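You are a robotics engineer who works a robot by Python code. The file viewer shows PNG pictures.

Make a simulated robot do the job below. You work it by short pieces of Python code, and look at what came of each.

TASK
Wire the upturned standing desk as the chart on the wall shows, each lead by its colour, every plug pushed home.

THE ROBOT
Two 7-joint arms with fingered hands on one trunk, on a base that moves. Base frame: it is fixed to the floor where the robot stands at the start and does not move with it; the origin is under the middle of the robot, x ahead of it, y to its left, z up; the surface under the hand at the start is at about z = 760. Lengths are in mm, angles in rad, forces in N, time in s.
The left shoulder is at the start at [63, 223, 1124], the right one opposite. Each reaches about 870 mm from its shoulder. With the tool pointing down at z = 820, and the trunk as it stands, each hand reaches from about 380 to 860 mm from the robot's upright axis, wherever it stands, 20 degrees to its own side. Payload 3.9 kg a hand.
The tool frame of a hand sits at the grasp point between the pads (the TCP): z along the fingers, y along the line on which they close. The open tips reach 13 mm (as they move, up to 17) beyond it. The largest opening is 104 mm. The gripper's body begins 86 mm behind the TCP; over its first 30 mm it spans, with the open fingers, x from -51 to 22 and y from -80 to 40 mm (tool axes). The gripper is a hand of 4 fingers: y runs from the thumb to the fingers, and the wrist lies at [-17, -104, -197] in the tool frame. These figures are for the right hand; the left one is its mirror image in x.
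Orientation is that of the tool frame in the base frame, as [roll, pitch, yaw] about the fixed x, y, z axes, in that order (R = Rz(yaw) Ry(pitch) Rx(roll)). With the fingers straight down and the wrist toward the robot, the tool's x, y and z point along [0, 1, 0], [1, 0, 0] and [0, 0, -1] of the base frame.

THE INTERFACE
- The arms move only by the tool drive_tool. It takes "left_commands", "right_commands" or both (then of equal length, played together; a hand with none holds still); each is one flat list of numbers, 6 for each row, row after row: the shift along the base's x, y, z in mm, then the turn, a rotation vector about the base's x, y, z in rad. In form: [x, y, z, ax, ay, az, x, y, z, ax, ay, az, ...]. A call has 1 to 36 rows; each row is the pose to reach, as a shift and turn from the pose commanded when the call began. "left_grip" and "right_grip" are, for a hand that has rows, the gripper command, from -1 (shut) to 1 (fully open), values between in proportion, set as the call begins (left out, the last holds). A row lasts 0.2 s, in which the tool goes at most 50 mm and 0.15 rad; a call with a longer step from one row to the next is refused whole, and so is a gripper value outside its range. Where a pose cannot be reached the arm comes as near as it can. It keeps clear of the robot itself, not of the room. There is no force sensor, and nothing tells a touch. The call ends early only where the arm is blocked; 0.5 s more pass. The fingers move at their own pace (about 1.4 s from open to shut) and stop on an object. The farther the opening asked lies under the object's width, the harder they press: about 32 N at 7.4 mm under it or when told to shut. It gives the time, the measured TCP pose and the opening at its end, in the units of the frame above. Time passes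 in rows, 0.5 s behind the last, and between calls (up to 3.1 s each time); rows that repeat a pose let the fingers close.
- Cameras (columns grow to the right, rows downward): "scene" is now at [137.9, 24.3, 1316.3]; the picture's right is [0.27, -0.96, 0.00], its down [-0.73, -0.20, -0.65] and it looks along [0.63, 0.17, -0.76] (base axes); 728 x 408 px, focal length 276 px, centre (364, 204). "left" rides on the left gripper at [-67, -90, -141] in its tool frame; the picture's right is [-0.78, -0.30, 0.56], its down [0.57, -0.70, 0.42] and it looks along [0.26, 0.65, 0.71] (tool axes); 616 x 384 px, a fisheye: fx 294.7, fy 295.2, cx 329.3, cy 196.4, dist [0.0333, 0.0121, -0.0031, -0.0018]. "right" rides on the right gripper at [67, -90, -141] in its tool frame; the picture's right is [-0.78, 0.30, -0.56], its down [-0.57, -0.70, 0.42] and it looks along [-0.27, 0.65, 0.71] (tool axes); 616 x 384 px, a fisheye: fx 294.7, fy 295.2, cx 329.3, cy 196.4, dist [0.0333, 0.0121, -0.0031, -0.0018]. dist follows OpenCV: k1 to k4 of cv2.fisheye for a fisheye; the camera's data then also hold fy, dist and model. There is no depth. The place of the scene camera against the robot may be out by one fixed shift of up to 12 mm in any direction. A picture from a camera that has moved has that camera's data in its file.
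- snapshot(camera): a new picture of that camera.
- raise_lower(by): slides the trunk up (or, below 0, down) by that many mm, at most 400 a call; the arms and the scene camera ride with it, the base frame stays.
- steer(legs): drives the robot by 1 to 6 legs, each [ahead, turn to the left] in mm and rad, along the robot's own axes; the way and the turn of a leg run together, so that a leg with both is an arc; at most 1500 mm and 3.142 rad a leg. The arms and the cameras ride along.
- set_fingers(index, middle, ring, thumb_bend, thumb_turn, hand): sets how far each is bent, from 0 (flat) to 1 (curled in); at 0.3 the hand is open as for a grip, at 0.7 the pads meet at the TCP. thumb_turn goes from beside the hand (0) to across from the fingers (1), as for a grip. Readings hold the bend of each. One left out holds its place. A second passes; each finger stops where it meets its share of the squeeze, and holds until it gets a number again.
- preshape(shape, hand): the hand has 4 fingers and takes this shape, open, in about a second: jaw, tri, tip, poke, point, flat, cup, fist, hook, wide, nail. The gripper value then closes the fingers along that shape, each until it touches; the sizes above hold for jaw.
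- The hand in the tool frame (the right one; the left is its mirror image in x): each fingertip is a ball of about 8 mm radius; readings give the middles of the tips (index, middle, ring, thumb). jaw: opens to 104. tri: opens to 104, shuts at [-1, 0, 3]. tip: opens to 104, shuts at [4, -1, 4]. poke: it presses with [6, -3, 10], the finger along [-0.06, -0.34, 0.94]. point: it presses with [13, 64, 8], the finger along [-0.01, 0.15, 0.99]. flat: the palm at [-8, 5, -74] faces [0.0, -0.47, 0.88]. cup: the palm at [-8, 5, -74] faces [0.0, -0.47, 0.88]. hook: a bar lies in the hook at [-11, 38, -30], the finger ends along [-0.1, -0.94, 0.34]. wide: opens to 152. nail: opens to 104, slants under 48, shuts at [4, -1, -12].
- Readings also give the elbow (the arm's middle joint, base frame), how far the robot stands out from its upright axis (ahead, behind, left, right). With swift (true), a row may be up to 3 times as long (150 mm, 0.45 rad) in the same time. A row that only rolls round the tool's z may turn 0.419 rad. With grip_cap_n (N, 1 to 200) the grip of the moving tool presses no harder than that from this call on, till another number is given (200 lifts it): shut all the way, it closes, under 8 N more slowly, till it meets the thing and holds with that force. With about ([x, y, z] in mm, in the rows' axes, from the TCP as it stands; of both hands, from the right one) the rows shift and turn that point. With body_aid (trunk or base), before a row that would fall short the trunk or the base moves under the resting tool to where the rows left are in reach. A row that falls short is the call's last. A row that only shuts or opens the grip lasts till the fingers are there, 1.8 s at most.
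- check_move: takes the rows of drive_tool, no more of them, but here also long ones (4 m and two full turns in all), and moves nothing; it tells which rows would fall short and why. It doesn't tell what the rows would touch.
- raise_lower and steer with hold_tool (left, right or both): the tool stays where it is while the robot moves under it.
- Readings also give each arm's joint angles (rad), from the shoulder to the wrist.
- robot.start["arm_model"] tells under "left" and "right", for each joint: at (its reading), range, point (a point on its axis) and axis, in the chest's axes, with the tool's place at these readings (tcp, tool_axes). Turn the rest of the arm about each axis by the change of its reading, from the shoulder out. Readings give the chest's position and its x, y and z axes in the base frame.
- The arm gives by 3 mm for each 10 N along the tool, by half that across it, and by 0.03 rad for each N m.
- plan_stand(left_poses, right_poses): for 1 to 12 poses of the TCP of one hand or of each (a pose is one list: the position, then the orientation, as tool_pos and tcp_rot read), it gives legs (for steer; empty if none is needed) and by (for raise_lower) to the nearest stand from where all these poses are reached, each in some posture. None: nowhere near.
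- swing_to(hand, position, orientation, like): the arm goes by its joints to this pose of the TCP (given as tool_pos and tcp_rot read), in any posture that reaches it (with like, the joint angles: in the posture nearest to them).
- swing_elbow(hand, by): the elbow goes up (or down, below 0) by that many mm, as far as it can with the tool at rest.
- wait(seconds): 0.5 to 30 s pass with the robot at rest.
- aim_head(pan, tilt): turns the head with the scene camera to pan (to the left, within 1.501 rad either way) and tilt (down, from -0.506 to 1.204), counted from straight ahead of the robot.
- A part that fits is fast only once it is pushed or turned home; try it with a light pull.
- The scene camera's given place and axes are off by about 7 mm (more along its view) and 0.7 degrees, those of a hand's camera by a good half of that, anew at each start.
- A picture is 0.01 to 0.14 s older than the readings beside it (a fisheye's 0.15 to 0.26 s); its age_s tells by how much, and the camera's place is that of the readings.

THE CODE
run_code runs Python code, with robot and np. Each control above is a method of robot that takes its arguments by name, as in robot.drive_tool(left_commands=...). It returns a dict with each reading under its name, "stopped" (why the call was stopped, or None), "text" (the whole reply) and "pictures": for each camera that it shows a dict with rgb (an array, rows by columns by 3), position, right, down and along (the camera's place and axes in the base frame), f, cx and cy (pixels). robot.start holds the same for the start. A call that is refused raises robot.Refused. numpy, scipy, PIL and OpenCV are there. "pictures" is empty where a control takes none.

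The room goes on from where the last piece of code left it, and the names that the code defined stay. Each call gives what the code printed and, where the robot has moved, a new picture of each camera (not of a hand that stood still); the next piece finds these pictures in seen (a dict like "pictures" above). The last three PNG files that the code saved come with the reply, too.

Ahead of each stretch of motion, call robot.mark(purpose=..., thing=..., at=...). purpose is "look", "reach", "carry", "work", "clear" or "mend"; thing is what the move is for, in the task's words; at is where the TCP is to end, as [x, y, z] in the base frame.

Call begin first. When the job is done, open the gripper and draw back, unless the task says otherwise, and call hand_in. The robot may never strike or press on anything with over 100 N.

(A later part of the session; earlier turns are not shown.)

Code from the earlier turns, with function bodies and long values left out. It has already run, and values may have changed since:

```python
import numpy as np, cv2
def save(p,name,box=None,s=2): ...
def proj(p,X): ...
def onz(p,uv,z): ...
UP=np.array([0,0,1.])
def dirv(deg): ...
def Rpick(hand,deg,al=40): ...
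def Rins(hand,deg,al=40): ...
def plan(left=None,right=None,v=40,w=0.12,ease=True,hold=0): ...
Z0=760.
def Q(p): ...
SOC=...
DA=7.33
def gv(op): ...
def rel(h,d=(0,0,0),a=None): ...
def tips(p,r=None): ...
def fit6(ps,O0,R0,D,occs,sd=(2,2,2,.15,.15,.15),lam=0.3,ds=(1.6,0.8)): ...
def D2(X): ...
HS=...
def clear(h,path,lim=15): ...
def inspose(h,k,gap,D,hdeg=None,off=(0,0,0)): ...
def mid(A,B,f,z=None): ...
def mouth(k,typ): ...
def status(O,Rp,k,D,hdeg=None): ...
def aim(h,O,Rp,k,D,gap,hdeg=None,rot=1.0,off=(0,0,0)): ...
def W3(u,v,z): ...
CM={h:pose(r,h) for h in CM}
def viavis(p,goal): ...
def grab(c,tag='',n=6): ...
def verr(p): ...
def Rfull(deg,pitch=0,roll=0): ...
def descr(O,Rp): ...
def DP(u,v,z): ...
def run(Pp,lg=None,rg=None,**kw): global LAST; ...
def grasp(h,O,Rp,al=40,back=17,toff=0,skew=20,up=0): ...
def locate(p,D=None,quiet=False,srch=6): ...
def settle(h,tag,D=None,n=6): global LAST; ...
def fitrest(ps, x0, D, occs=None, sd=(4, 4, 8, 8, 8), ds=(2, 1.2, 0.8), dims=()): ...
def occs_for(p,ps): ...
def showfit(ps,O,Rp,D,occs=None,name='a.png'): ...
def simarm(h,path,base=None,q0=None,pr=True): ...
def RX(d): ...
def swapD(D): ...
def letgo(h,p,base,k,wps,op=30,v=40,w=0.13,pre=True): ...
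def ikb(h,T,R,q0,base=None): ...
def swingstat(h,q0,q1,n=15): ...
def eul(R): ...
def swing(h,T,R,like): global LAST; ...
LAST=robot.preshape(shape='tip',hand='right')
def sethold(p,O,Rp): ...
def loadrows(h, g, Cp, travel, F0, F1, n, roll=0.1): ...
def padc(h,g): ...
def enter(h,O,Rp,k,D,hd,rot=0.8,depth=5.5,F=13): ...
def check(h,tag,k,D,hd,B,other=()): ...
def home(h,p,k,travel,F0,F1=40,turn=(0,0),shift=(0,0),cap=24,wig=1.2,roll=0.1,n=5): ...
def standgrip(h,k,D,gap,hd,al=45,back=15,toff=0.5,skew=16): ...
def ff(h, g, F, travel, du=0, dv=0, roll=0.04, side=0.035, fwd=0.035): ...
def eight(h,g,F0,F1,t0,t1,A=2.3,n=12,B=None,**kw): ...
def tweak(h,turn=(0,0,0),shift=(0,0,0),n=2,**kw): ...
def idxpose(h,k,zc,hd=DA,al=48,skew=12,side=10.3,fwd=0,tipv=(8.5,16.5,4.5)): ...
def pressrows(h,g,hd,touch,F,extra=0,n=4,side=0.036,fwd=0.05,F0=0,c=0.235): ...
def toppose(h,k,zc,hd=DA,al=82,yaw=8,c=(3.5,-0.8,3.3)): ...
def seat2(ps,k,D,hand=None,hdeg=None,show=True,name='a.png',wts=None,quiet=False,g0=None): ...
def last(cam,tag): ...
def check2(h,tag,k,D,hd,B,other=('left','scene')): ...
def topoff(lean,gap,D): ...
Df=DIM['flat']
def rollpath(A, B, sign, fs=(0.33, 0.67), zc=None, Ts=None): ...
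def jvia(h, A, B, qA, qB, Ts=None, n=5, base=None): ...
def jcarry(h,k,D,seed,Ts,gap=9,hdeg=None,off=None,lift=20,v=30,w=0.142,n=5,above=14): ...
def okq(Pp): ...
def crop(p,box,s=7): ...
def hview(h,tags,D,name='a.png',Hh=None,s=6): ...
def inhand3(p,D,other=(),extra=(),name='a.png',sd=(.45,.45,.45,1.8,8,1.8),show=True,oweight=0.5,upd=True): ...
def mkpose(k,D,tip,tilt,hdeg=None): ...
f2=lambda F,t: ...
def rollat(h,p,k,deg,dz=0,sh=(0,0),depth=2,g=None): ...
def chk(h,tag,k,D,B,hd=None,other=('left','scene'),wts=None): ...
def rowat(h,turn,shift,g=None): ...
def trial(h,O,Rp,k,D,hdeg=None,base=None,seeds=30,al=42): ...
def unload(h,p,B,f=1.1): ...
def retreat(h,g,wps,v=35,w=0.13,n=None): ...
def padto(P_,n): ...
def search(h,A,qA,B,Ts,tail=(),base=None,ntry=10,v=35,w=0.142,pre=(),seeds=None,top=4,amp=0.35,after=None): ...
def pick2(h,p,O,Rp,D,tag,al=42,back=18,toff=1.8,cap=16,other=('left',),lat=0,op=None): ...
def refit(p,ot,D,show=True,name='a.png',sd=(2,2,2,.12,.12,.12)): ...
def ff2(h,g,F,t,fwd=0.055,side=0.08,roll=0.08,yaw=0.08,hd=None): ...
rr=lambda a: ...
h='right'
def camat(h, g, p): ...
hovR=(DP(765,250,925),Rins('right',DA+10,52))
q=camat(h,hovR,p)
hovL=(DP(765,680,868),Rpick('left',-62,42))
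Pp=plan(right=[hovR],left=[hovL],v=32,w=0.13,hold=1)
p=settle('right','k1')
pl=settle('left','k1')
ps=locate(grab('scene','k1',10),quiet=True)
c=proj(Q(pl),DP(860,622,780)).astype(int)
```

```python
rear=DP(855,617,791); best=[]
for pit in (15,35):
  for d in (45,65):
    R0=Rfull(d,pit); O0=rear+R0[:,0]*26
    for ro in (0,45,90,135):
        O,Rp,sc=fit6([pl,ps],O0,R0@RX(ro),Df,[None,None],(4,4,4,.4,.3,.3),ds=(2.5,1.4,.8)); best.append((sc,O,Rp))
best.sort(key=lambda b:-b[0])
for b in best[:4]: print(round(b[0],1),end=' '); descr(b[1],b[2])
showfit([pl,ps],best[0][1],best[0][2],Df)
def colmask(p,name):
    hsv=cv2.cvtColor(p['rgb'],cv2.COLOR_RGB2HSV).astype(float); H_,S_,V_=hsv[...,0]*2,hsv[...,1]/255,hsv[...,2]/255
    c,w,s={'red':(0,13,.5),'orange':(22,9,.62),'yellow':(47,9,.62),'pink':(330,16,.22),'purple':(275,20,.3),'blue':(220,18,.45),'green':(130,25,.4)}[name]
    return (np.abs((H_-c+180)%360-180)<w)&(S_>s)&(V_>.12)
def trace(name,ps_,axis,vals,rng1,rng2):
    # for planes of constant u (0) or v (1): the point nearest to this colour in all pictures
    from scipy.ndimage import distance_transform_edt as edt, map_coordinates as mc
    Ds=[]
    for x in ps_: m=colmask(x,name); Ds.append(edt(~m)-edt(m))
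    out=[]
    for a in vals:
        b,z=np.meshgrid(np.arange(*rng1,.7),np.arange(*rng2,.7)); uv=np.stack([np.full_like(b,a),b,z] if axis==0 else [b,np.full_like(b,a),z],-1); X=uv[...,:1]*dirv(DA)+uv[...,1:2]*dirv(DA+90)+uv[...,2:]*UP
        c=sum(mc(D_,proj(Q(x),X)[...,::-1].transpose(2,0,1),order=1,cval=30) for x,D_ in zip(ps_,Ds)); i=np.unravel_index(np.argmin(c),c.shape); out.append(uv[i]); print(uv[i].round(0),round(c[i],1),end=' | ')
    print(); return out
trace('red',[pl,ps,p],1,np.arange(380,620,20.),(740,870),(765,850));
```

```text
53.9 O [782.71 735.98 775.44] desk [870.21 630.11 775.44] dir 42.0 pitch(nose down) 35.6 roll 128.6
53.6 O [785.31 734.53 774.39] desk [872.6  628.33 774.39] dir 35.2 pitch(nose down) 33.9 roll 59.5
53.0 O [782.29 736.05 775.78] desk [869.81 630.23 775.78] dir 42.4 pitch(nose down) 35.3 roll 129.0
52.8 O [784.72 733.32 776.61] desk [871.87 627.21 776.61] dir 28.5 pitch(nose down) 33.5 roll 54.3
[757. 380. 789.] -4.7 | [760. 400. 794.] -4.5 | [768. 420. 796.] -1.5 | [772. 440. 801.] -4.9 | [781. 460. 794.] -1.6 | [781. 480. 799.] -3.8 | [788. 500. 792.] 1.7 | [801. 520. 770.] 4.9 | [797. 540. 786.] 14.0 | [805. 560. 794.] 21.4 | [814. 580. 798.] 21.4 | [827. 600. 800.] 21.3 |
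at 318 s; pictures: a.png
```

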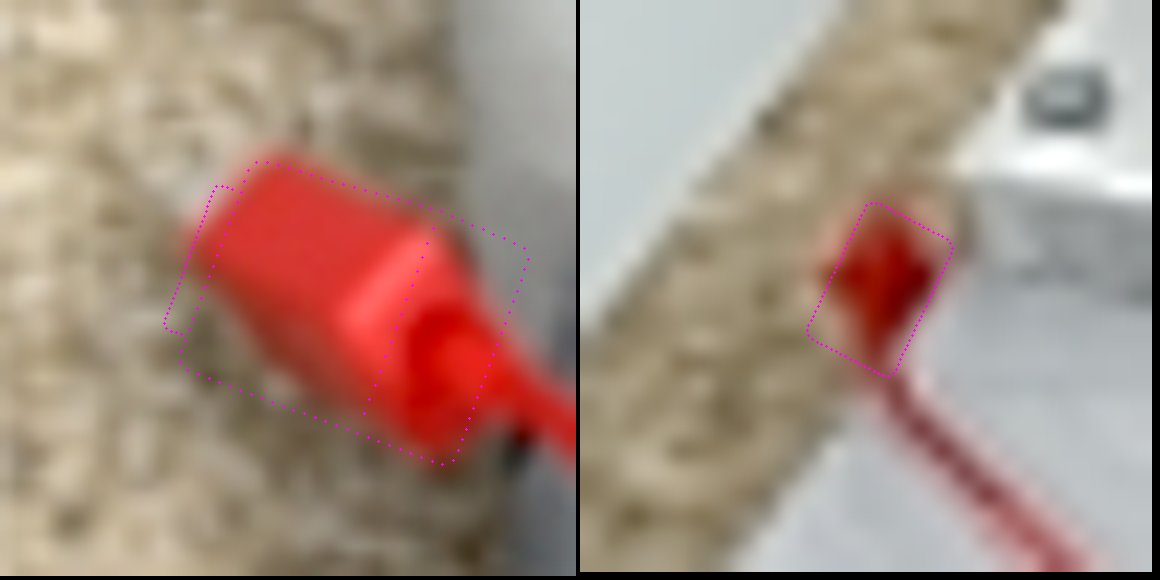

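```python
h='right'
Oc=DP(779,466,798.5); Rc=Rfull(84)
gp=grasp(h,Oc,Rc,40,0,0,14); gp=(gp[0]-W3(-1.5,0,1.5),gp[1]); pre=(gp[0]+UP*35,gp[1])
C=search(h,CM[h],np.array(LAST['right_joint angles']),pre,[DP(765,380,890)],[gp],ntry=5,v=32); path=C[0][-1]; clear(h,path,15); print(okq({h:path}))
assert okq({h:path}) is True
robot.mark(purpose='mend',thing='red lead, to draw its plug back within reach',at=[float(x) for x in gp[0]])
run({h:path+[path[-1]]})
p=settle('right','k2'); pl=locate(grab('left','k2',8),quiet=True)
t=tips(p,p['r']); print(D2(t[0]),D2(t[3])); trace('red',[pl,p],1,np.arange(440,520,10.),(740,830),(775,830));
```

```text
score 0.43 (21, np.float64(0.35), 119, 70.0, 3, array([ 0.87,  0.31, -1.11,  1.37,  0.14, -1.2 ,  2.36]))
  score 0.43 (21, np.float64(0.35), 111, 69.3, 3, array([ 0.83,  0.29, -1.06,  1.36,  0.1 , -1.2 ,  2.32]))
  score 0.43 (21, np.float64(0.35), 124, 73.3, 2, array([ 0.94,  0.37, -1.2 ,  1.38,  0.21, -1.18,  2.44]))
  score 0.43 (21, np.float64(0.35), 124, 73.4, 2, array([ 0.97,  0.39, -1.25,  1.39,  0.24, -1.18,  2.48]))
clear right [(9.6, ('ringPIP', 'SUPPLY'), 20)]
True
right pos [713.7 556.  797. ] err [-0.33 -0.42 -0.18] rot err mrad [ 0.  0. -0.] open 25.8 idx [ 9.3 20.4  3.5] thumb [  0.4 -23.4   2.5] elbow [527.1, 108.4, 949.6] q [0.867, 0.318, -1.11, 1.372, 0.141, -1.199, 2.361] chest z 1119.3
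locate right 61 med px 0.09 2 dev [ 0.1  0.7  4.8  1.9 -1.2 -1.2] sd [0.2  0.14 0.22]
locate right 63 med px 0.11 3 dev [-0.5  0.3 -0.4  1.9 -0.6 -0.6] sd [0.18 0.13 0.19]
vis-cmd (u,v,z) [-2.4   1.96  1.78] rot mrad [2.1 0.6 0.2]
[799.46 462.45 799.4 ] [756.4  474.41 800.45]
[790. 440. 775.] 2.9 | [776. 450. 799.] -4.8 | [780. 460. 795.] -5.5 | [780. 470. 798.] -6.4 | [779. 480. 803.] -5.5 | [786. 490. 795.] -5.0 | [784. 500. 801.] -4.9 | [790. 510. 790.] -4.8 |
at 323 s; pictures: scene, right
```

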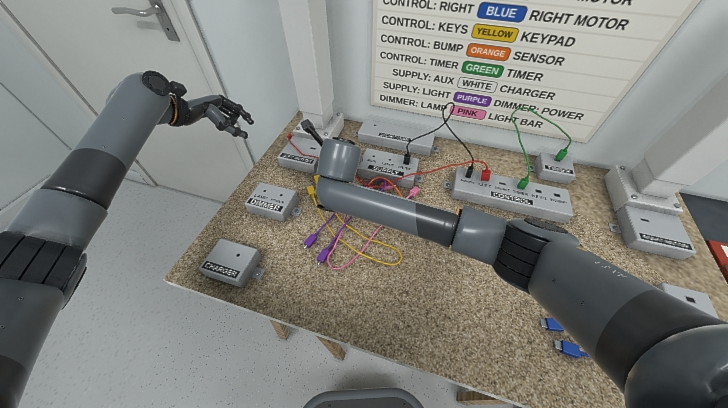

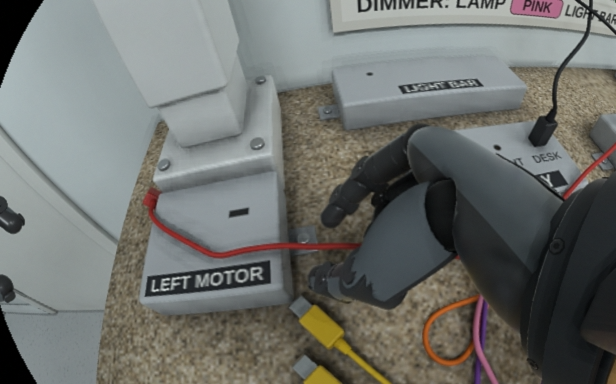

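```python
g=rel(h,W3(1.5,0,-3.5))
run({h:[g]},rg=gv(14)); run({h:[g]},rg=-1,grip_cap_n=8); run({h:[g]},rg=-1,grip_cap_n=8)
e=(g[0]+W3(-34,-72,32),g[1])
Pp=plan(right=[(g[0]+W3(-4,-6,18),g[1]),e],v=11,hold=1); clear(h,Pp[h],12); assert okq(Pp) is True
robot.mark(purpose='mend',thing='draw the red plug back onto the LEFT MOTOR box by its lead',at=[float(x) for x in e[0]])
run(Pp)
pl=locate(grab('left','k3',8),quiet=True); save(pl,'a.png',(330,150,616,384),4)
```

```text
right pos [715.4 556.2 792.6] err [-0.11 -0.41 -1.08] rot err mrad [-1. -1.  2.] open 18.8 idx [ 7.6 17.   3.9] thumb [ -0.2 -17.1   3.3] elbow [527.9, 107.6, 949.8] q [0.867, 0.314, -1.112, 1.354, 0.138, -1.185, 2.36] chest z 1119.3
right pos [715.1 556.3 792.6] err [-0.41 -0.31 -1.08] rot err mrad [-1. -1.  2.] open 0.0 idx [7.1 5.8 4.3] thumb [ 0.3 -8.8  4.2] elbow [527.9, 107.6, 949.8] q [0.867, 0.314, -1.112, 1.354, 0.138, -1.185, 2.361] chest z 1119.3
right pos [715.2 556.2 792.6] err [-0.31 -0.41 -1.08] rot err mrad [-1. -1.  2.] open 0.0 idx [7.1 3.9 4.9] thumb [ 0.1 -6.3  2.8] elbow [527.9, 107.6, 949.8] q [0.867, 0.314, -1.112, 1.354, 0.138, -1.185, 2.361] chest z 1119.3
clear right [(8.5, ('ringPIP', 'SUPPLY'), 0)]
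right pos [689.8 480.8 826.5] err [-1.18 -0.06  0.82] rot err mrad [-1. -1.  2.] open 0.0 idx [7.1 3.9 4.9] thumb [ 0.1 -6.3  2.8] elbow [537.1, 28.8, 939.8] q [0.717, 0.539, -1.047, 1.773, 0.12, -1.34, 2.334] chest z 1119.0
at 329 s; pictures: scene, right, a.png
```

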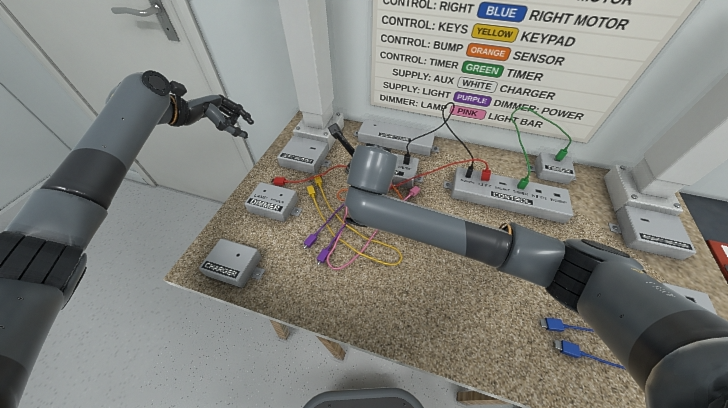

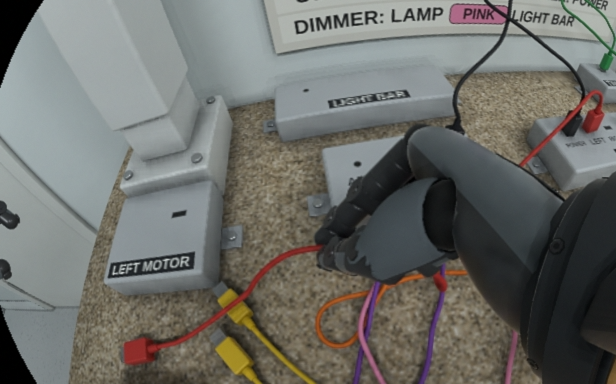

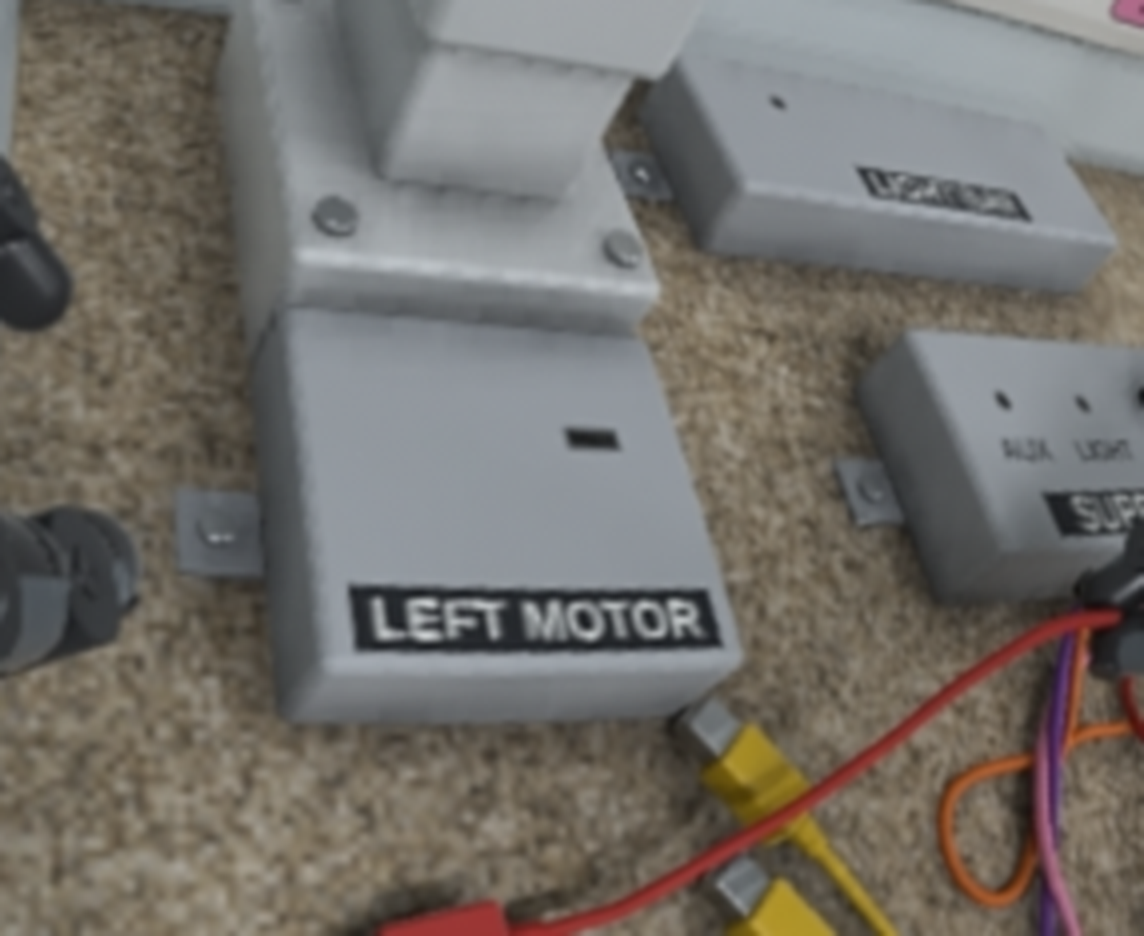

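```python
p=settle('right','k3'); ps=locate(grab('scene','k3',8),quiet=True)
X=onz(Q(p),np.array([135,351.]),Z0+8); print(D2(X)); x0=X+dirv(100)*13
for D_ in (Df,swapD(Df)): O,Rp=fitrest([p,ps],(x0[0],x0[1],100,0,0),D_,sd=(6,6,15,10,15),ds=(3,2,1.2,.8))
O,Rp=fitrest([p,ps],(x0[0],x0[1],100,0,0),Df,sd=(6,6,15,10,15),ds=(3,2,1.2,.8)); showfit([p,ps,pl],O,Rp,Df); d_,pt_,ro_=descr(O,Rp)
for al in (40,34): g=grasp(h,O,Rfull(d_),al,18,3.5,14); clear(h,[g],14)
```

```text
locate right 113 med px 0.08 3 dev [ 0.4  1.  -0.5  1.5 -0.4 -0.1] sd [0.16 0.14 0.16]
vis-cmd (u,v,z) [-1.77  2.11  1.48] rot mrad [ 2.2 -0.4 -0.2]
[699.55 577.11 770.18]
O [616.88 670.93 768.89] desk [697.44 586.74 768.89] dir 104.7 pitch(nose down) 4.1 roll -4.5
score 63.4 {}
O [614.9  664.95 773.33] desk [694.71 581.07 773.33] dir 114.0 pitch(nose down) 2.6 roll 22.9
score 55.2 {}
O [616.88 670.93 768.89] desk [697.44 586.74 768.89] dir 104.7 pitch(nose down) 4.1 roll -4.5
score 63.4 {}
O [616.88 670.93 768.89] desk [697.44 586.74 768.89] dir 104.7 pitch(nose down) 4.1 roll -4.5
clear right [(4.7, ('thIP', 'DIMMER'), 0), (6.7, ('ringPIP', 'desk'), 0), (7.9, ('idxPIP', 'LMOT'), 0), (8.3, ('thMCP', 'DIMMER'), 0), (11.0, ('idxDIP', 'desk'), 0)]
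clear right [(4.4, ('thIP', 'DIMMER'), 0), (8.9, ('idxPIP', 'LMOT'), 0), (10.6, ('thMCP', 'DIMMER'), 0), (11.9, ('idxDIP', 'desk'), 0), (13.0, ('ringPIP', 'desk'), 0)]
at 329 s; pictures: a.png
```

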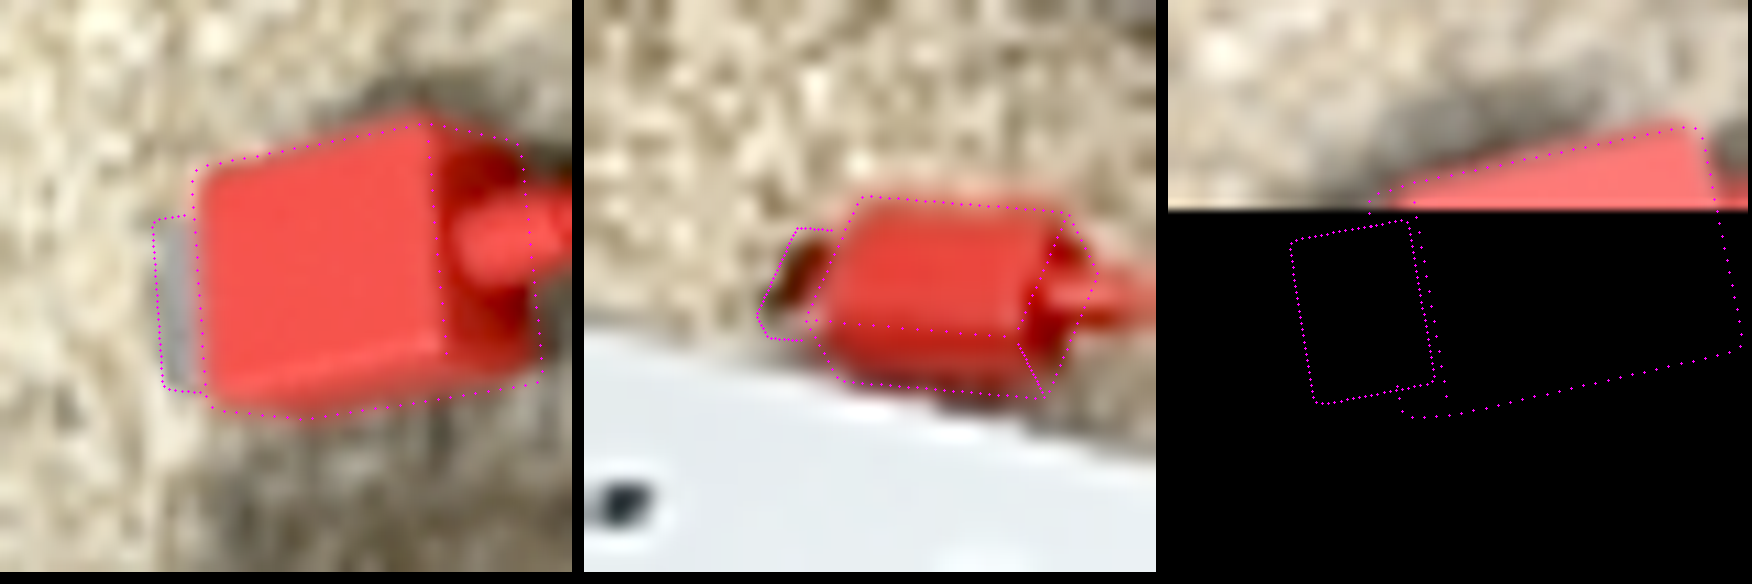

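```python
OL=np.array([O[0],O[1],Z0+6.15]); RpL=Rfull(104.7)
gp=grasp(h,OL,RpL,38,18,3.0,14,15); gp=(gp[0]-W3(-2,2,1.8),gp[1]); pre=(gp[0]+UP*45,gp[1]); g=CM[h]
up=(g[0]+W3(0,5,22),g[1]); Pp=plan(right=[up,mid(up,pre,0.7,848),pre,gp],v=30,w=0.1,hold=1); Pp[h]=[g]+Pp[h]; clear(h,Pp[h],10); simarm(h,Pp[h]); assert okq(Pp) is True
robot.mark(purpose='mend',thing='red plug, to put it back in LEFT MOTOR',at=[float(x) for x in gp[0]-UP*15])
run(Pp,rg=gv(26))
p=settle(h,'rm1'); ps=locate(grab('scene','rm1',6),quiet=True)
oc=occs_for(p,[p,ps]); O,Rp=fitrest([p],(OL[0],OL[1],104.7,0,0),Df,oc[:1],sd=(4,4,8,3,3)); showfit([p,ps],O,Rp,Df,oc)
print([(t-O)@Rp for t in tips(p,p['r'])[::3]])
```

```text
clear right [(8.6, ('thIP', 'DIMMER'), 11)]
right fail [] margin 0.54 worst (91, 'fore', 'DIMMER', 10) end q [ 0.97  0.14 -1.21  1.21  0.25 -1.01  2.15] elbow [511. 163. 962.]
right pos [625.3 647.9 784.8] err [ 0.32  1.33 -0.09] rot err mrad [-0.  1.  2.] open 27.9 idx [ 8.7 21.1  4.6] thumb [ -0.2 -22.2   2.7] elbow [513.0, 164.9, 961.4] q [0.969, 0.138, -1.204, 1.206, 0.251, -1.004, 2.143] chest z 1119.6
locate right 22 med px 0.09 4 dev [ 0.1 -0.9  1.   0.2  1.1  1.7] sd [0.14 0.24 0.3 ]
vis-cmd (u,v,z) [-2.63  2.51  2.45] rot mrad [ 0.4  1.8 -0.5]
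O [621.7  670.57 768.5 ] desk [702.17 585.77 768.5 ] dir 108.2 pitch(nose down) 0.0 roll -1.1
score 37.7 {}
[array([-17.24, -16.82,  17.44]), array([-13.39,  27.18,  19.98])]
at 332 s; pictures: scene, right, a.png
```

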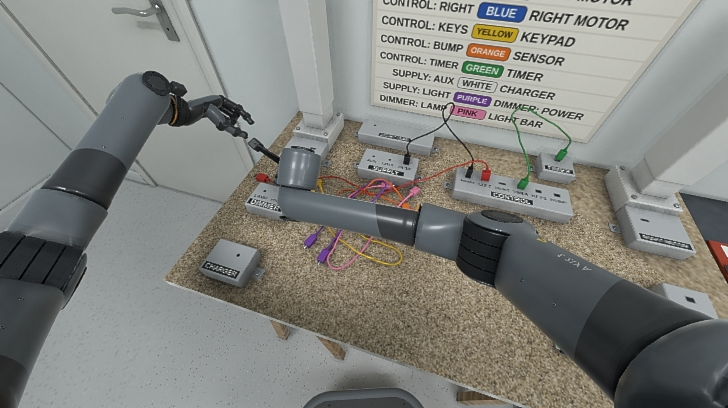

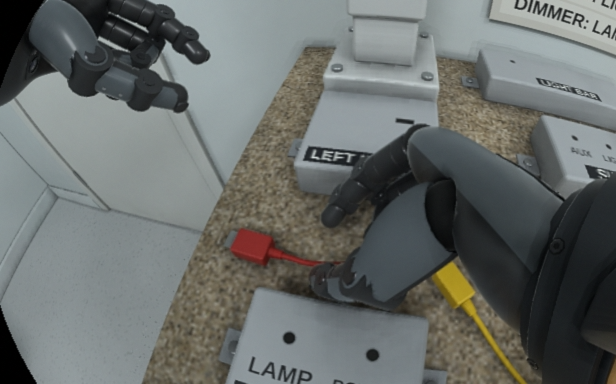

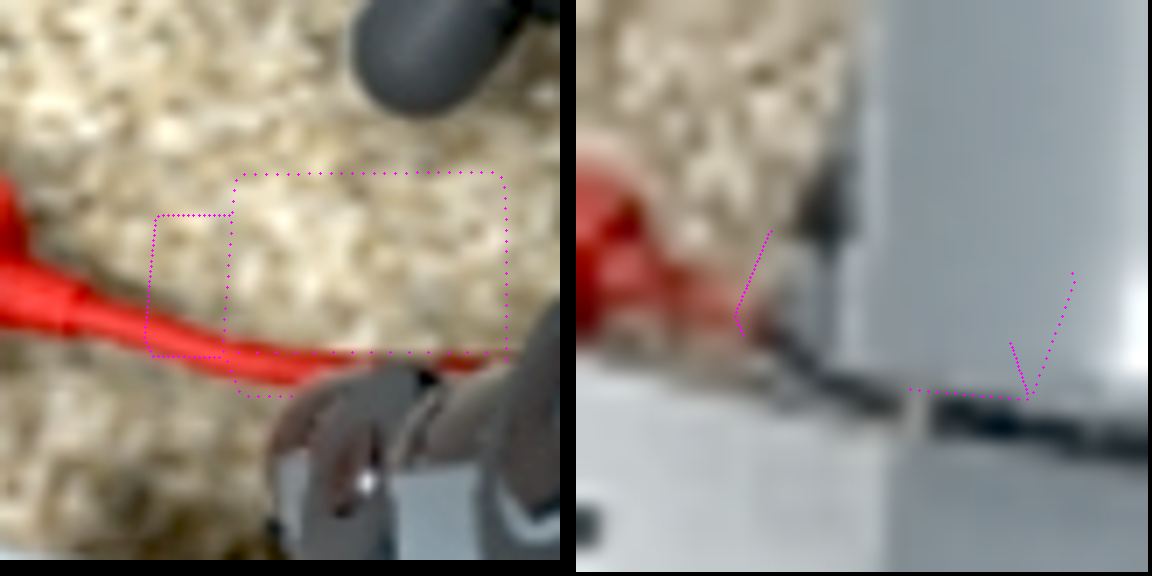

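```python
X=onz(Q(p),np.array([252,245.]),Z0+9); print(D2(X)); x0=X+dirv(92)*13
O,Rp=fitrest([p,ps],(x0[0],x0[1],92,0,0),Df,sd=(6,6,15,6,6),ds=(3,2,1.2,.8)); showfit([p,ps],O,Rp,Df); d_=descr(O,Rp)[0]
OL=np.array([O[0],O[1],Z0+6.15]); RpL=Rfull(d_)
goal=grasp(h,OL,RpL,39,18,3.0,14,13); gp=viavis(p,goal); Pp=plan(right=[(gp[0]+UP*6-RpL[:,0]*8,gp[1]),gp],v=18,w=0.08,hold=1); clear(h,Pp[h]+[(gp[0]-UP*13,gp[1])],10); simarm(h,Pp[h]+[(gp[0]-UP*13,gp[1])]); print(okq({h:Pp[h]+[(gp[0]-UP*13,gp[1])]}))
```

```text
[698.09 623.96 771.18]
O [612.2  721.46 769.26] desk [699.24 637.45 769.26] dir 90.2 pitch(nose down) 0.7 roll -6.4
score 60.6 {}
O [612.2  721.46 769.26] desk [699.24 637.45 769.26] dir 90.2 pitch(nose down) 0.7 roll -6.4
clear right [(4.3, ('ringPIP', 'desk'), 7), (4.3, ('thMCP', 'DIMMER'), 7), (6.8, ('thIP', 'DIMMER'), 3), (7.7, ('idxDIP', 'desk'), 7), (7.7, ('ringDIP', 'DIMMER'), 4)]
right fail [] margin 0.21 worst (62, 'fore', 'DIMMER', 7) end q [ 1.08 -0.19 -1.24  0.74  0.18 -1.03  2.42] elbow [449. 241. 981.]
True
at 332 s; pictures: scene, a.png
```

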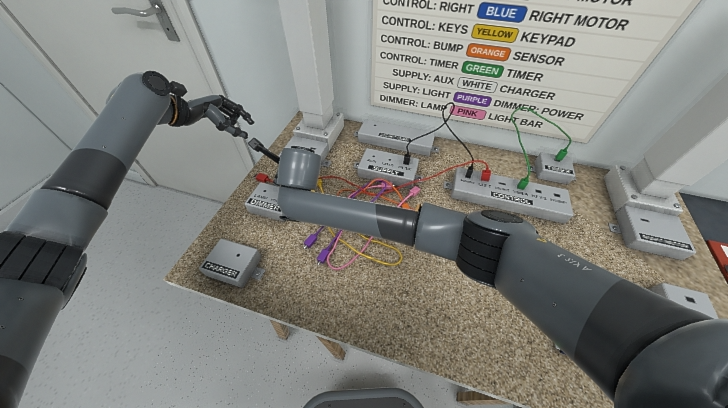

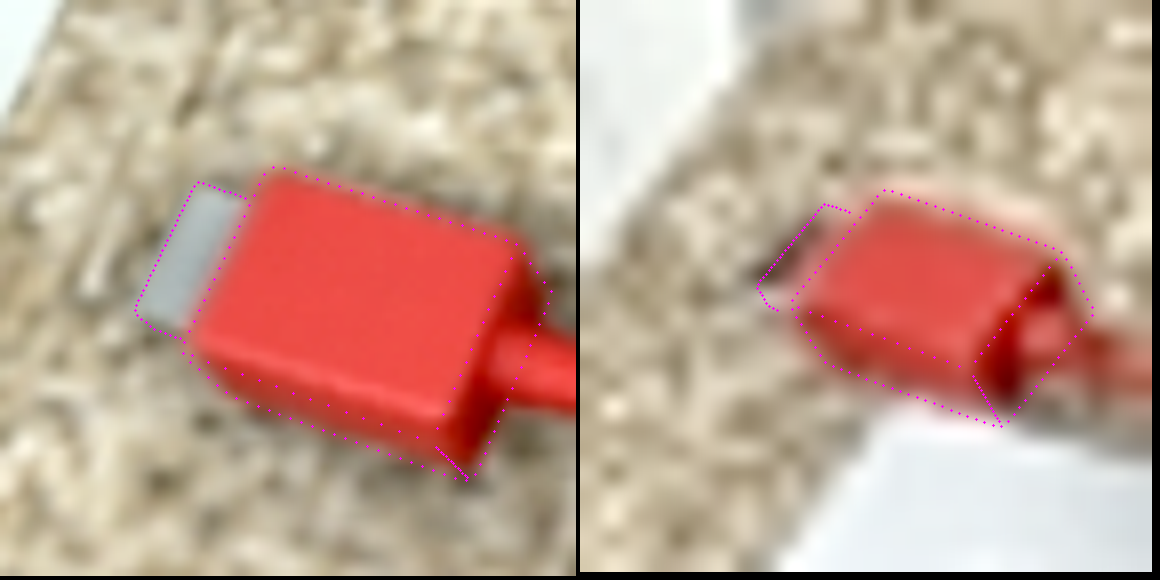

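```python
RpL=Rfull(95); goal=grasp(h,OL,RpL,38,18,3.0,14,13); gp=viavis(p,goal)
Pp=plan(right=[(gp[0]+UP*8-RpL[:,0]*10,gp[1]),gp],v=18,w=0.08,hold=1); assert okq({h:Pp[h]+[(gp[0]-UP*13,gp[1])]}) is True; run(Pp)
p=settle(h,'rm2'); oc=occs_for(p,[p]); O,Rp=fitrest([p],(OL[0],OL[1],90.2,0,0),Df,oc,sd=(3,3,6,3,3)); showfit([p],O,Rp,Df,oc,'b.png'); d_=descr(O,Rp)[0]
print([(t-O)@Rp for t in tips(p,p['r'])[::3]])
assert np.linalg.norm(O[:2]-OL[:2])<4
p,O,Rp=pick2(h,p,np.array([O[0],O[1],Z0+6.15]),Rfull((d_+95)/2),Df,'rm3',al=38,toff=3.0,other=('scene',))
```

```text
right pos [617.  697.  781.6] err [-0.08  1.   -0.64] rot err mrad [ 4.  0. -1.] open 27.9 idx [ 8.7 21.1  4.6] thumb [ -0.2 -22.2   2.7] elbow [472.1, 232.7, 994.3] q [1.136, -0.099, -1.321, 0.848, 0.309, -1.012, 2.375] chest z 1119.2
locate right 28 med px 0.09 6 dev [ 0.3 -2.2  1.6  0.2  0.8 -0.6] sd [0.14 0.19 0.34]
vis-cmd (u,v,z) [-2.76  0.68  3.62] rot mrad [ 3.8  1.3 -3.6]
O [612.36 723.11 768.68] desk [699.61 639.07 768.68] dir 91.0 pitch(nose down) -0.8 roll -0.0
score 56.0 {}
O [612.36 723.11 768.68] desk [699.61 639.07 768.68] dir 91.0 pitch(nose down) -0.8 roll -0.0
[array([-20.05, -23.75,  16.43]), array([-21.88,  20.43,  18.05])]
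shift [ -0.31   3.5  -14.16] turn [-0.18  0.   -1.82]
right pos [616.1 701.  770.5] err [-0.23  1.56  2.43] rot err mrad [-1. -2. -3.] open 26.2 idx [ 8.7 21.1  4.6] thumb [  1.3 -24.4   3.8] elbow [467.3, 243.1, 1010.4] q [1.22, -0.129, -1.484, 0.771, 0.449, -0.972, 2.482] chest z 1119.0
right pos [617.4 699.8 771. ] err [1.07 0.36 2.93] rot err mrad [-6.  2. -4.] open 17.7 idx [ 8.6 15.4  4.6] thumb [  1.9 -15.9   2.9] elbow [467.7, 248.2, 1007.5] q [1.222, -0.131, -1.48, 0.763, 0.459, -0.972, 2.473] chest z 1118.9
right pos [616.9 700.3 771.2] err [0.57 0.86 3.13] rot err mrad [-6.  7. -5.] open 17.0 idx [ 8.6 15.4  4.6] thumb [  0.9 -15.4   2.6] elbow [467.7, 248.2, 1007.5] q [1.223, -0.133, -1.478, 0.763, 0.461, -0.972, 2.471] chest z 1118.9
locate right 32 med px 0.09 {'AUX': [0.3, 0.1], 'LIGHT': [0.2, 0.0], 'LBAR': [-0.0, 0.0], 'LMOT': [-0.3, 0.0], 'DLAMP': [0.1, -0.0]} dev [ 0.7 -0.7 -0.9  0.  -0.8 -1.4] sd [0.13 0.16 0.36]
vis-cmd (u,v,z) [-1.65  3.07  3.98] rot mrad [-4.3  6.4 -5.7]
O [616.5  722.97 768.51] desk [703.7  638.41 768.51] dir 91.5 pitch(nose down) -1.4 roll -0.1
PAD [[-13.98 -14.27   3.35]
 [-15.4   17.49   4.43]]
at 337 s; pictures: scene, right, b.png, a.png
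```

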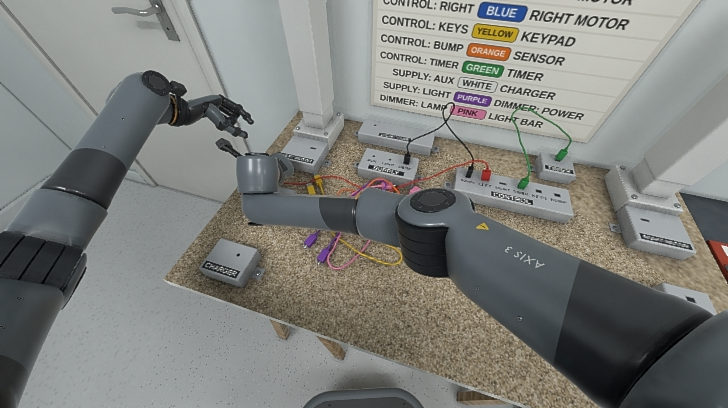

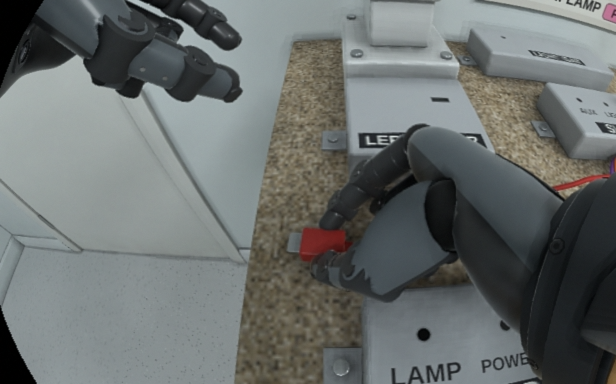

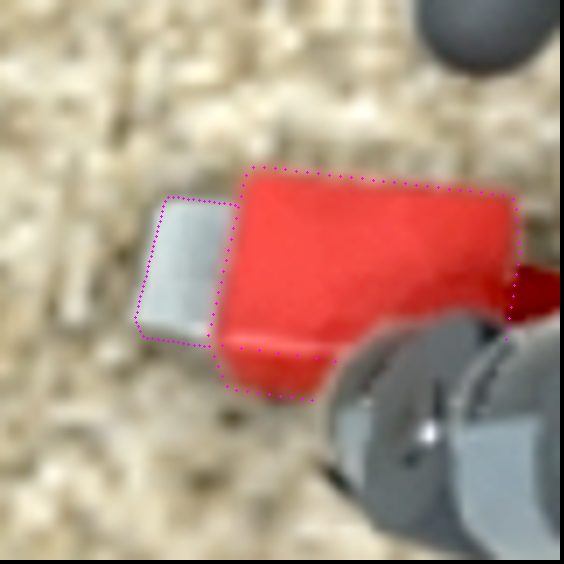

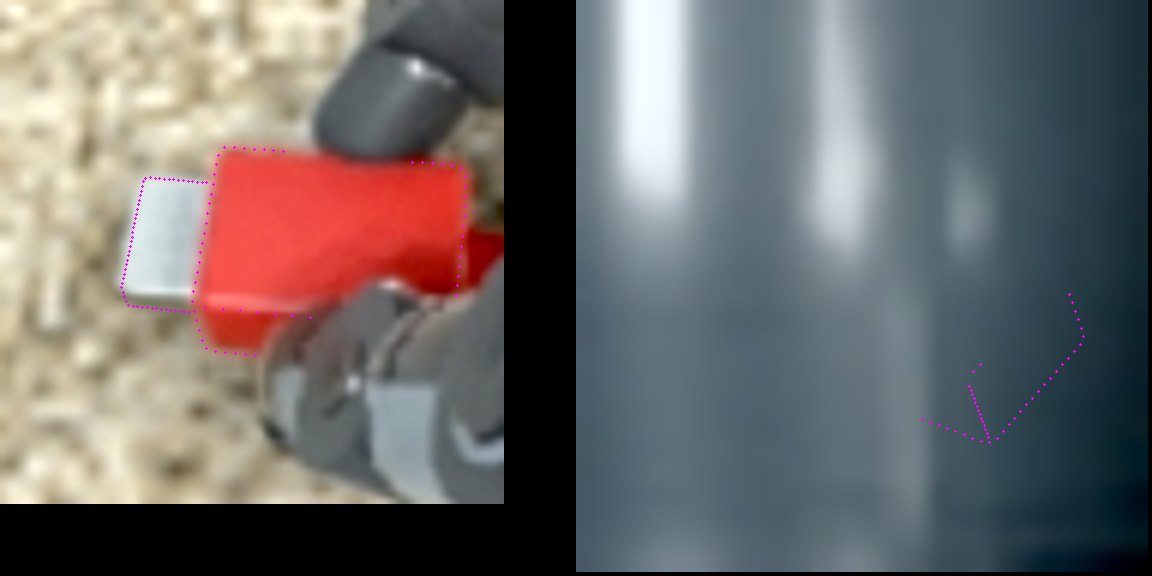

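```python
A=rel(h,W3(4,-8,52)); tg=inspose(h,'LMOT',9,Df); tg=(tg[0]-W3(-2,-1,1.0),tg[1]); pre=(tg[0]+UP*18+W3(-10,0,0),tg[1])
via,ro=rollpath(A,pre,0,(0.33,0.67),Ts=[DP(725,580,845),DP(770,545,858)]); print(ro)
Pp=plan(right=[rel(h,[0,0,15]),A]+via+[pre,tg],v=22,w=0.14,hold=1); clear(h,Pp[h][1:],10); simarm(h,Pp[h]); print(len(Pp[h]),okq(Pp))
def handpts(h,g): return np.array([g[0]+g[1]@(np.array(c,float)*[1 if h=='left' else -1,1,1]) for c,_ in HS.values()]+[g[0]]),np.array([r for _,r in HS.values()]+[15])
def handgap(PL,PR):
    out=[]
    for a,b in zip(PL,PR):
        (X,r),(Y,s)=handpts('left',a),handpts('right',b); out.append((np.linalg.norm(X[:,None]-Y[None],axis=2)-r[:,None]-s[None]).min())
    return round(min(out))
print('hands',handgap([CM['left']]*len(Pp[h]),Pp[h]))
```

```text
-114.97248426291284
clear right []
right fail [] margin 0.30 worst (76, 'fore', 'DIMMER', 0) end q [ 1.66  0.23 -2.22  1.11  0.09 -0.62  1.43] elbow [ 547.  208. 1134.]
22 True
hands 61
at 337 s; pictures: scene
```

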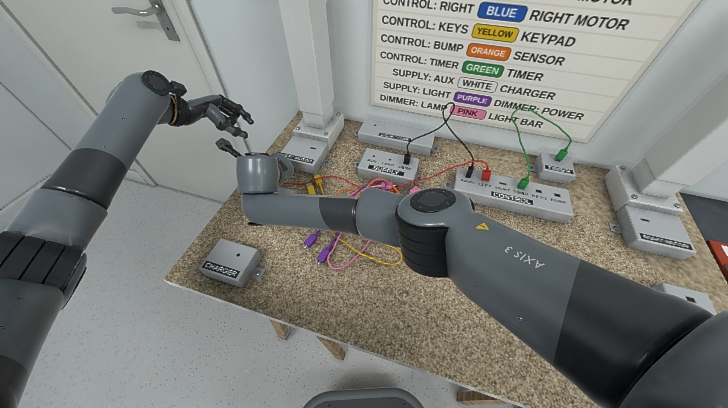

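```python
robot.mark(purpose='mend',thing='carry the red plug back to the LEFT MOTOR socket',at=[float(x) for x in tg[0]])
path=Pp[h]; run({h:path[:13]})
p=settle(h,'rm4',Df); pl=locate(grab('left','rm4',8),quiet=True); O,Rp=refit(p,[pl],Df,name='b.png')
tg=inspose(h,'LMOT',8,Df); tg=(tg[0]-W3(-2,-1,1.0),tg[1]); pre=(tg[0]+UP*16+W3(-8,0,0),tg[1])
Pp=plan(right=[pre,tg],v=18,w=0.14,hold=1); clear(h,Pp[h]+[inspose(h,'LMOT',-8.5,Df)],10); assert okq(Pp) is True; run(Pp)
p=settle(h,'rm5',Df); pl=locate(grab('left','rm5',8),quiet=True)
O,Rp=inhand3(p,Df,[pl],mouth('LMOT','flat'),sd=(.7,.7,.7,2.5,8,2.5),oweight=1); status(O,Rp,'LMOT',Df)
```

```text
right pos [688.5 643.2 856. ] err [ 0.59  0.72 -0.34] rot err mrad [ 2. -2. -0.] open 16.4 idx [ 7.8 14.1  3.7] thumb [  0.7 -16.1   3.5] elbow [559.4, 191.0, 1105.3] q [1.531, 0.286, -1.969, 1.246, -0.01, -0.927, 2.033] chest z 1116.5
locate right 8 med px 0.12 {'LBAR': [0.3, -0.2], 'LMOT': [-0.1, -0.3], 'DLAMP': [0.0, 0.1]} dev [-2.7  1.   1.1  3.1  8.7 -8.9] sd [0.11 0.31 0.33]
locate right 12 med px 0.13 {'LMOT': [-0.0, -0.2], 'DLAMP': [0.0, 0.0]} dev [-1.4 -1.4 -0.  -0.2 -0.5 -0.1] sd [0.1 0.3 0.3]
vis-cmd (u,v,z) [-2.2   0.49  0.13] rot mrad [4.1 1.  2.8]
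[57.6, 57.6, 56.9, 57.1, 57.3, 57.1]
moved [0.19 1.37 0.37] [-3.27  0.13 -1.01]
PAD [[-14.81 -14.14   2.51]
 [-15.35  16.84   4.17]]
clear right []
right pos [742.2 625.9 835.1] err [-0.32  0.3   0.49] rot err mrad [4. 0. 1.] open 15.8 idx [ 8.2 16.4  3.5] thumb [  1.9 -16.    3. ] elbow [546.4, 210.6, 1114.8] q [1.588, 0.218, -2.114, 1.075, 0.166, -0.682, 1.258] chest z 1121.5
locate right 37 med px 0.18 {} dev [ 0.5 -2.  -1.8 -2.3  5.5  1.8] sd [0.08 0.15 0.12]
vis-cmd (u,v,z) [-2.13 -1.3   0.08] rot mrad [2.8 5.1 2.3]
starts [(89.6, 4.3), (89.6, 4.1), (89.7, 4.1)] pivot shift [ 0.44 -0.06  0.03] turn [ 0.36  4.14 -2.6 ]
tip - socket (u,v,z) [1.38 0.89 7.01] tilt about (u,v,z) deg [ 2.76 -3.85 -0.24]
at 343 s; pictures: scene, right, b.png, a.png
```

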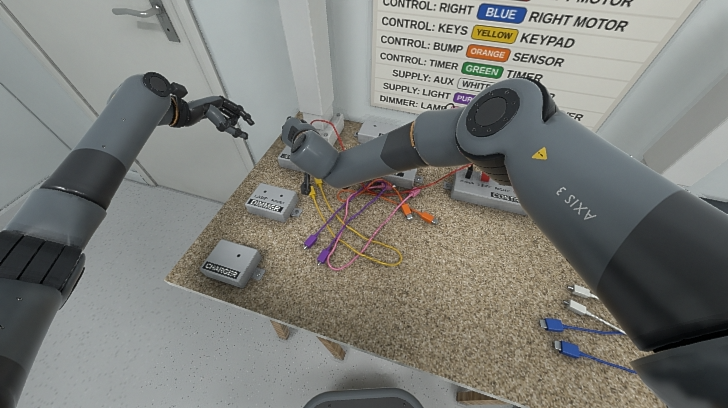

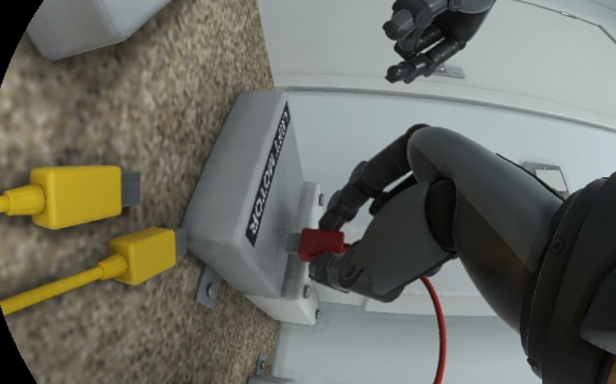

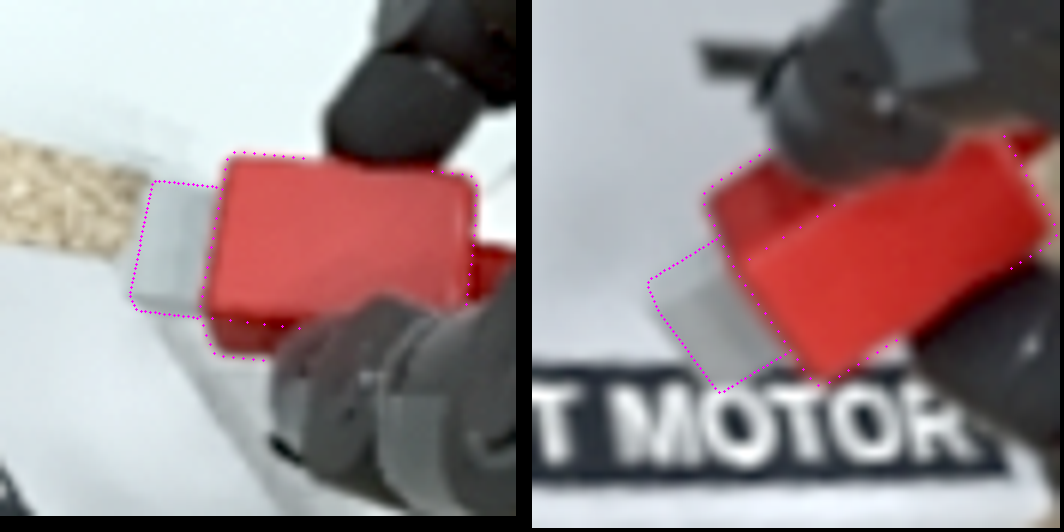

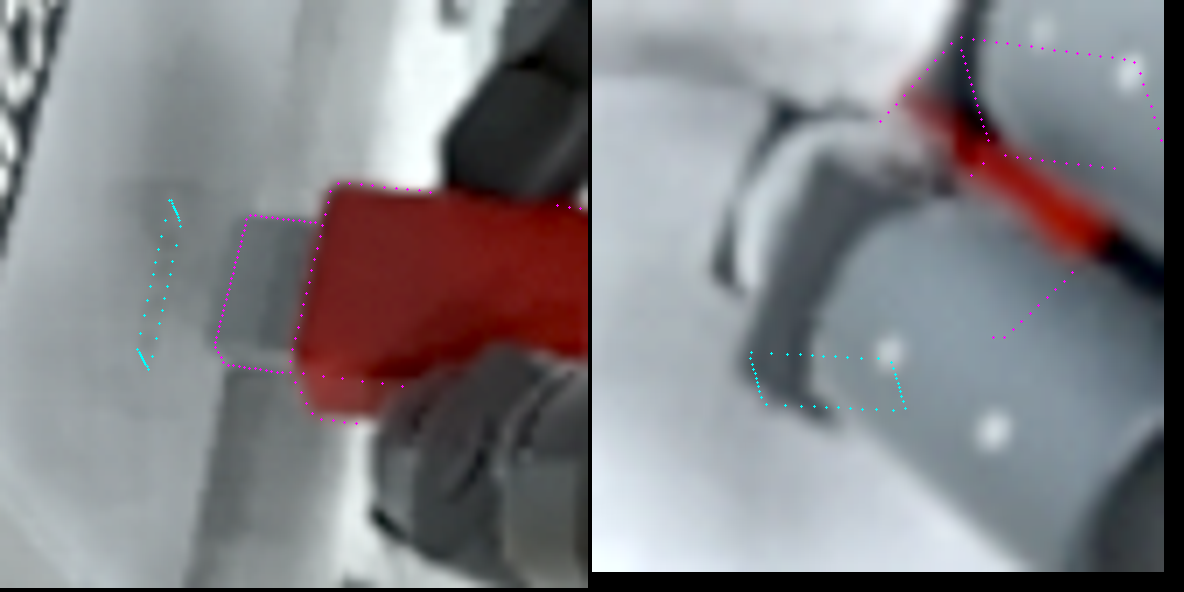

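```python
g=aim(h,O,Rp,'LMOT',Df,2.5); Pp=plan(right=[g],v=2.5,w=0.035,hold=1); assert okq(Pp) is True; clear(h,[(g[0]-UP*11,g[1])],12); run(Pp)
p=settle(h,'rm6',Df)
O,Rp=inhand3(p,Df,[],mouth('LMOT','flat'),sd=(.6,.6,.5,2.5,8,2.5)); status(O,Rp,'LMOT',Df); B=tuple(D2(verr(p)))
```

```text
clear right []
right pos [743.6 626.5 830.4] err [0.56 0.31 0.14] rot err mrad [0. 2. 0.] open 15.8 idx [ 8.2 16.4  3.5] thumb [  1.9 -16.    3. ] elbow [544.5, 207.8, 1112.9] q [1.574, 0.218, -2.056, 1.059, 0.304, -0.632, 1.089] chest z 1122.5
locate right 44 med px 0.18 {} dev [-0.2 -1.9 -3.5 -0.4 -6.2 -0.7] sd [0.08 0.16 0.12]
locate right 44 med px 0.18 {} dev [ 0.5 -2.4 -3.2 -1.7 -1.3  0.1] sd [0.08 0.16 0.12]
vis-cmd (u,v,z) [-2.33 -1.21  0.3 ] rot mrad [-0.2  1.5 -1. ]
starts [(53.7, 1.9), (53.7, 1.9), (53.7, 4.5)] pivot shift [ 0.17 -0.18 -0.11] turn [-0.02  1.85 -1.14]
tip - socket (u,v,z) [-0.9  -0.45  2.63] tilt about (u,v,z) deg [-1.62  2.08  0.22]
vis-cmd (u,v,z) [-2.33 -1.21  0.3 ] rot mrad [-0.2  1.5 -1. ]
at 344 s; pictures: scene, right, a.png
```

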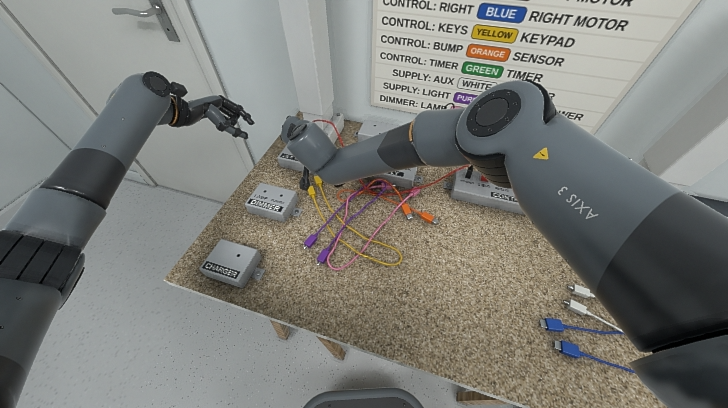

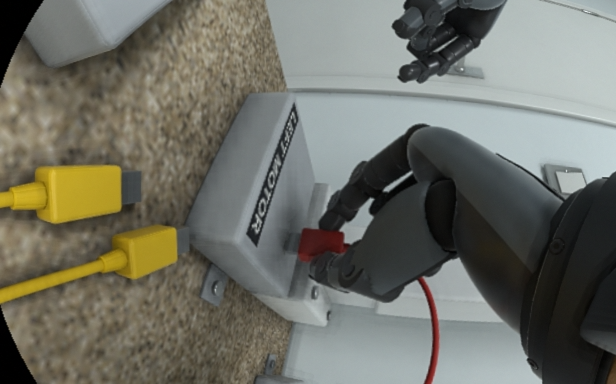

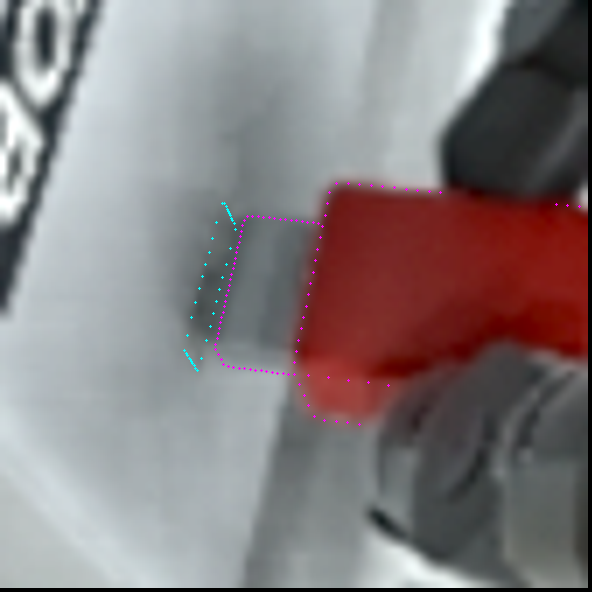

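```python
O,Rp=mkpose('LMOT',Df,(-0.6,-0.4,2.6),(-1.2,1.3,0.1))
g1=aim(h,O,Rp,'LMOT',Df,1.3,None,1.0); gE=aim(h,O,Rp,'LMOT',Df,0.0,None,1.0)
f2=lambda F,t: ff2(h,gE,F,t,fwd=0.07,side=0.08,roll=0.14,yaw=0.08)
rows=[g1,gE]+[f2(F,t) for F,t in ((5,2),(11,4.5),(16,7),(20,9.5))]; rows.append(rows[-1])
robot.mark(purpose='work',thing='push the red plug home in LEFT MOTOR',at=[float(x) for x in gE[0]-UP*8.5])
run({h:rows})
p,O,Rp,gap,lean=chk(h,'rm7','LMOT',Df,B,other=())
```

```text
right pos [742.6 626.2 823.8] err [-2.05  1.9   5.62] rot err mrad [ 1. -5.  0.] open 17.1 idx [ 8.2 16.4  3.5] thumb [  0.2 -15.    2.6] elbow [549.2, 202.9, 1095.2] q [1.513, 0.215, -2.03, 1.03, 0.161, -0.677, 1.201] chest z 1120.9
locate right 38 med px 0.17 {} dev [-0.  -2.  -0.9 -0.7  0.7 -1.1] sd [0.08 0.16 0.13]
vis-cmd (u,v,z) [-3.58 -0.04  5.46] rot mrad [ 0.7 -6.3  0.3]
give [-1.25  1.16  5.16] force on hand (u,v,z) [ 3.  7. 26.]
pads [array([-1.9, 16. , 19.9]), array([ -4.6, -16.3,  20.7])]
LMOT rm7 GAP 6.81 offset [ 0.04 -0.07] lean [-0.49  1.49  0.22] score 65
at 346 s; pictures: scene, right, a.png
```

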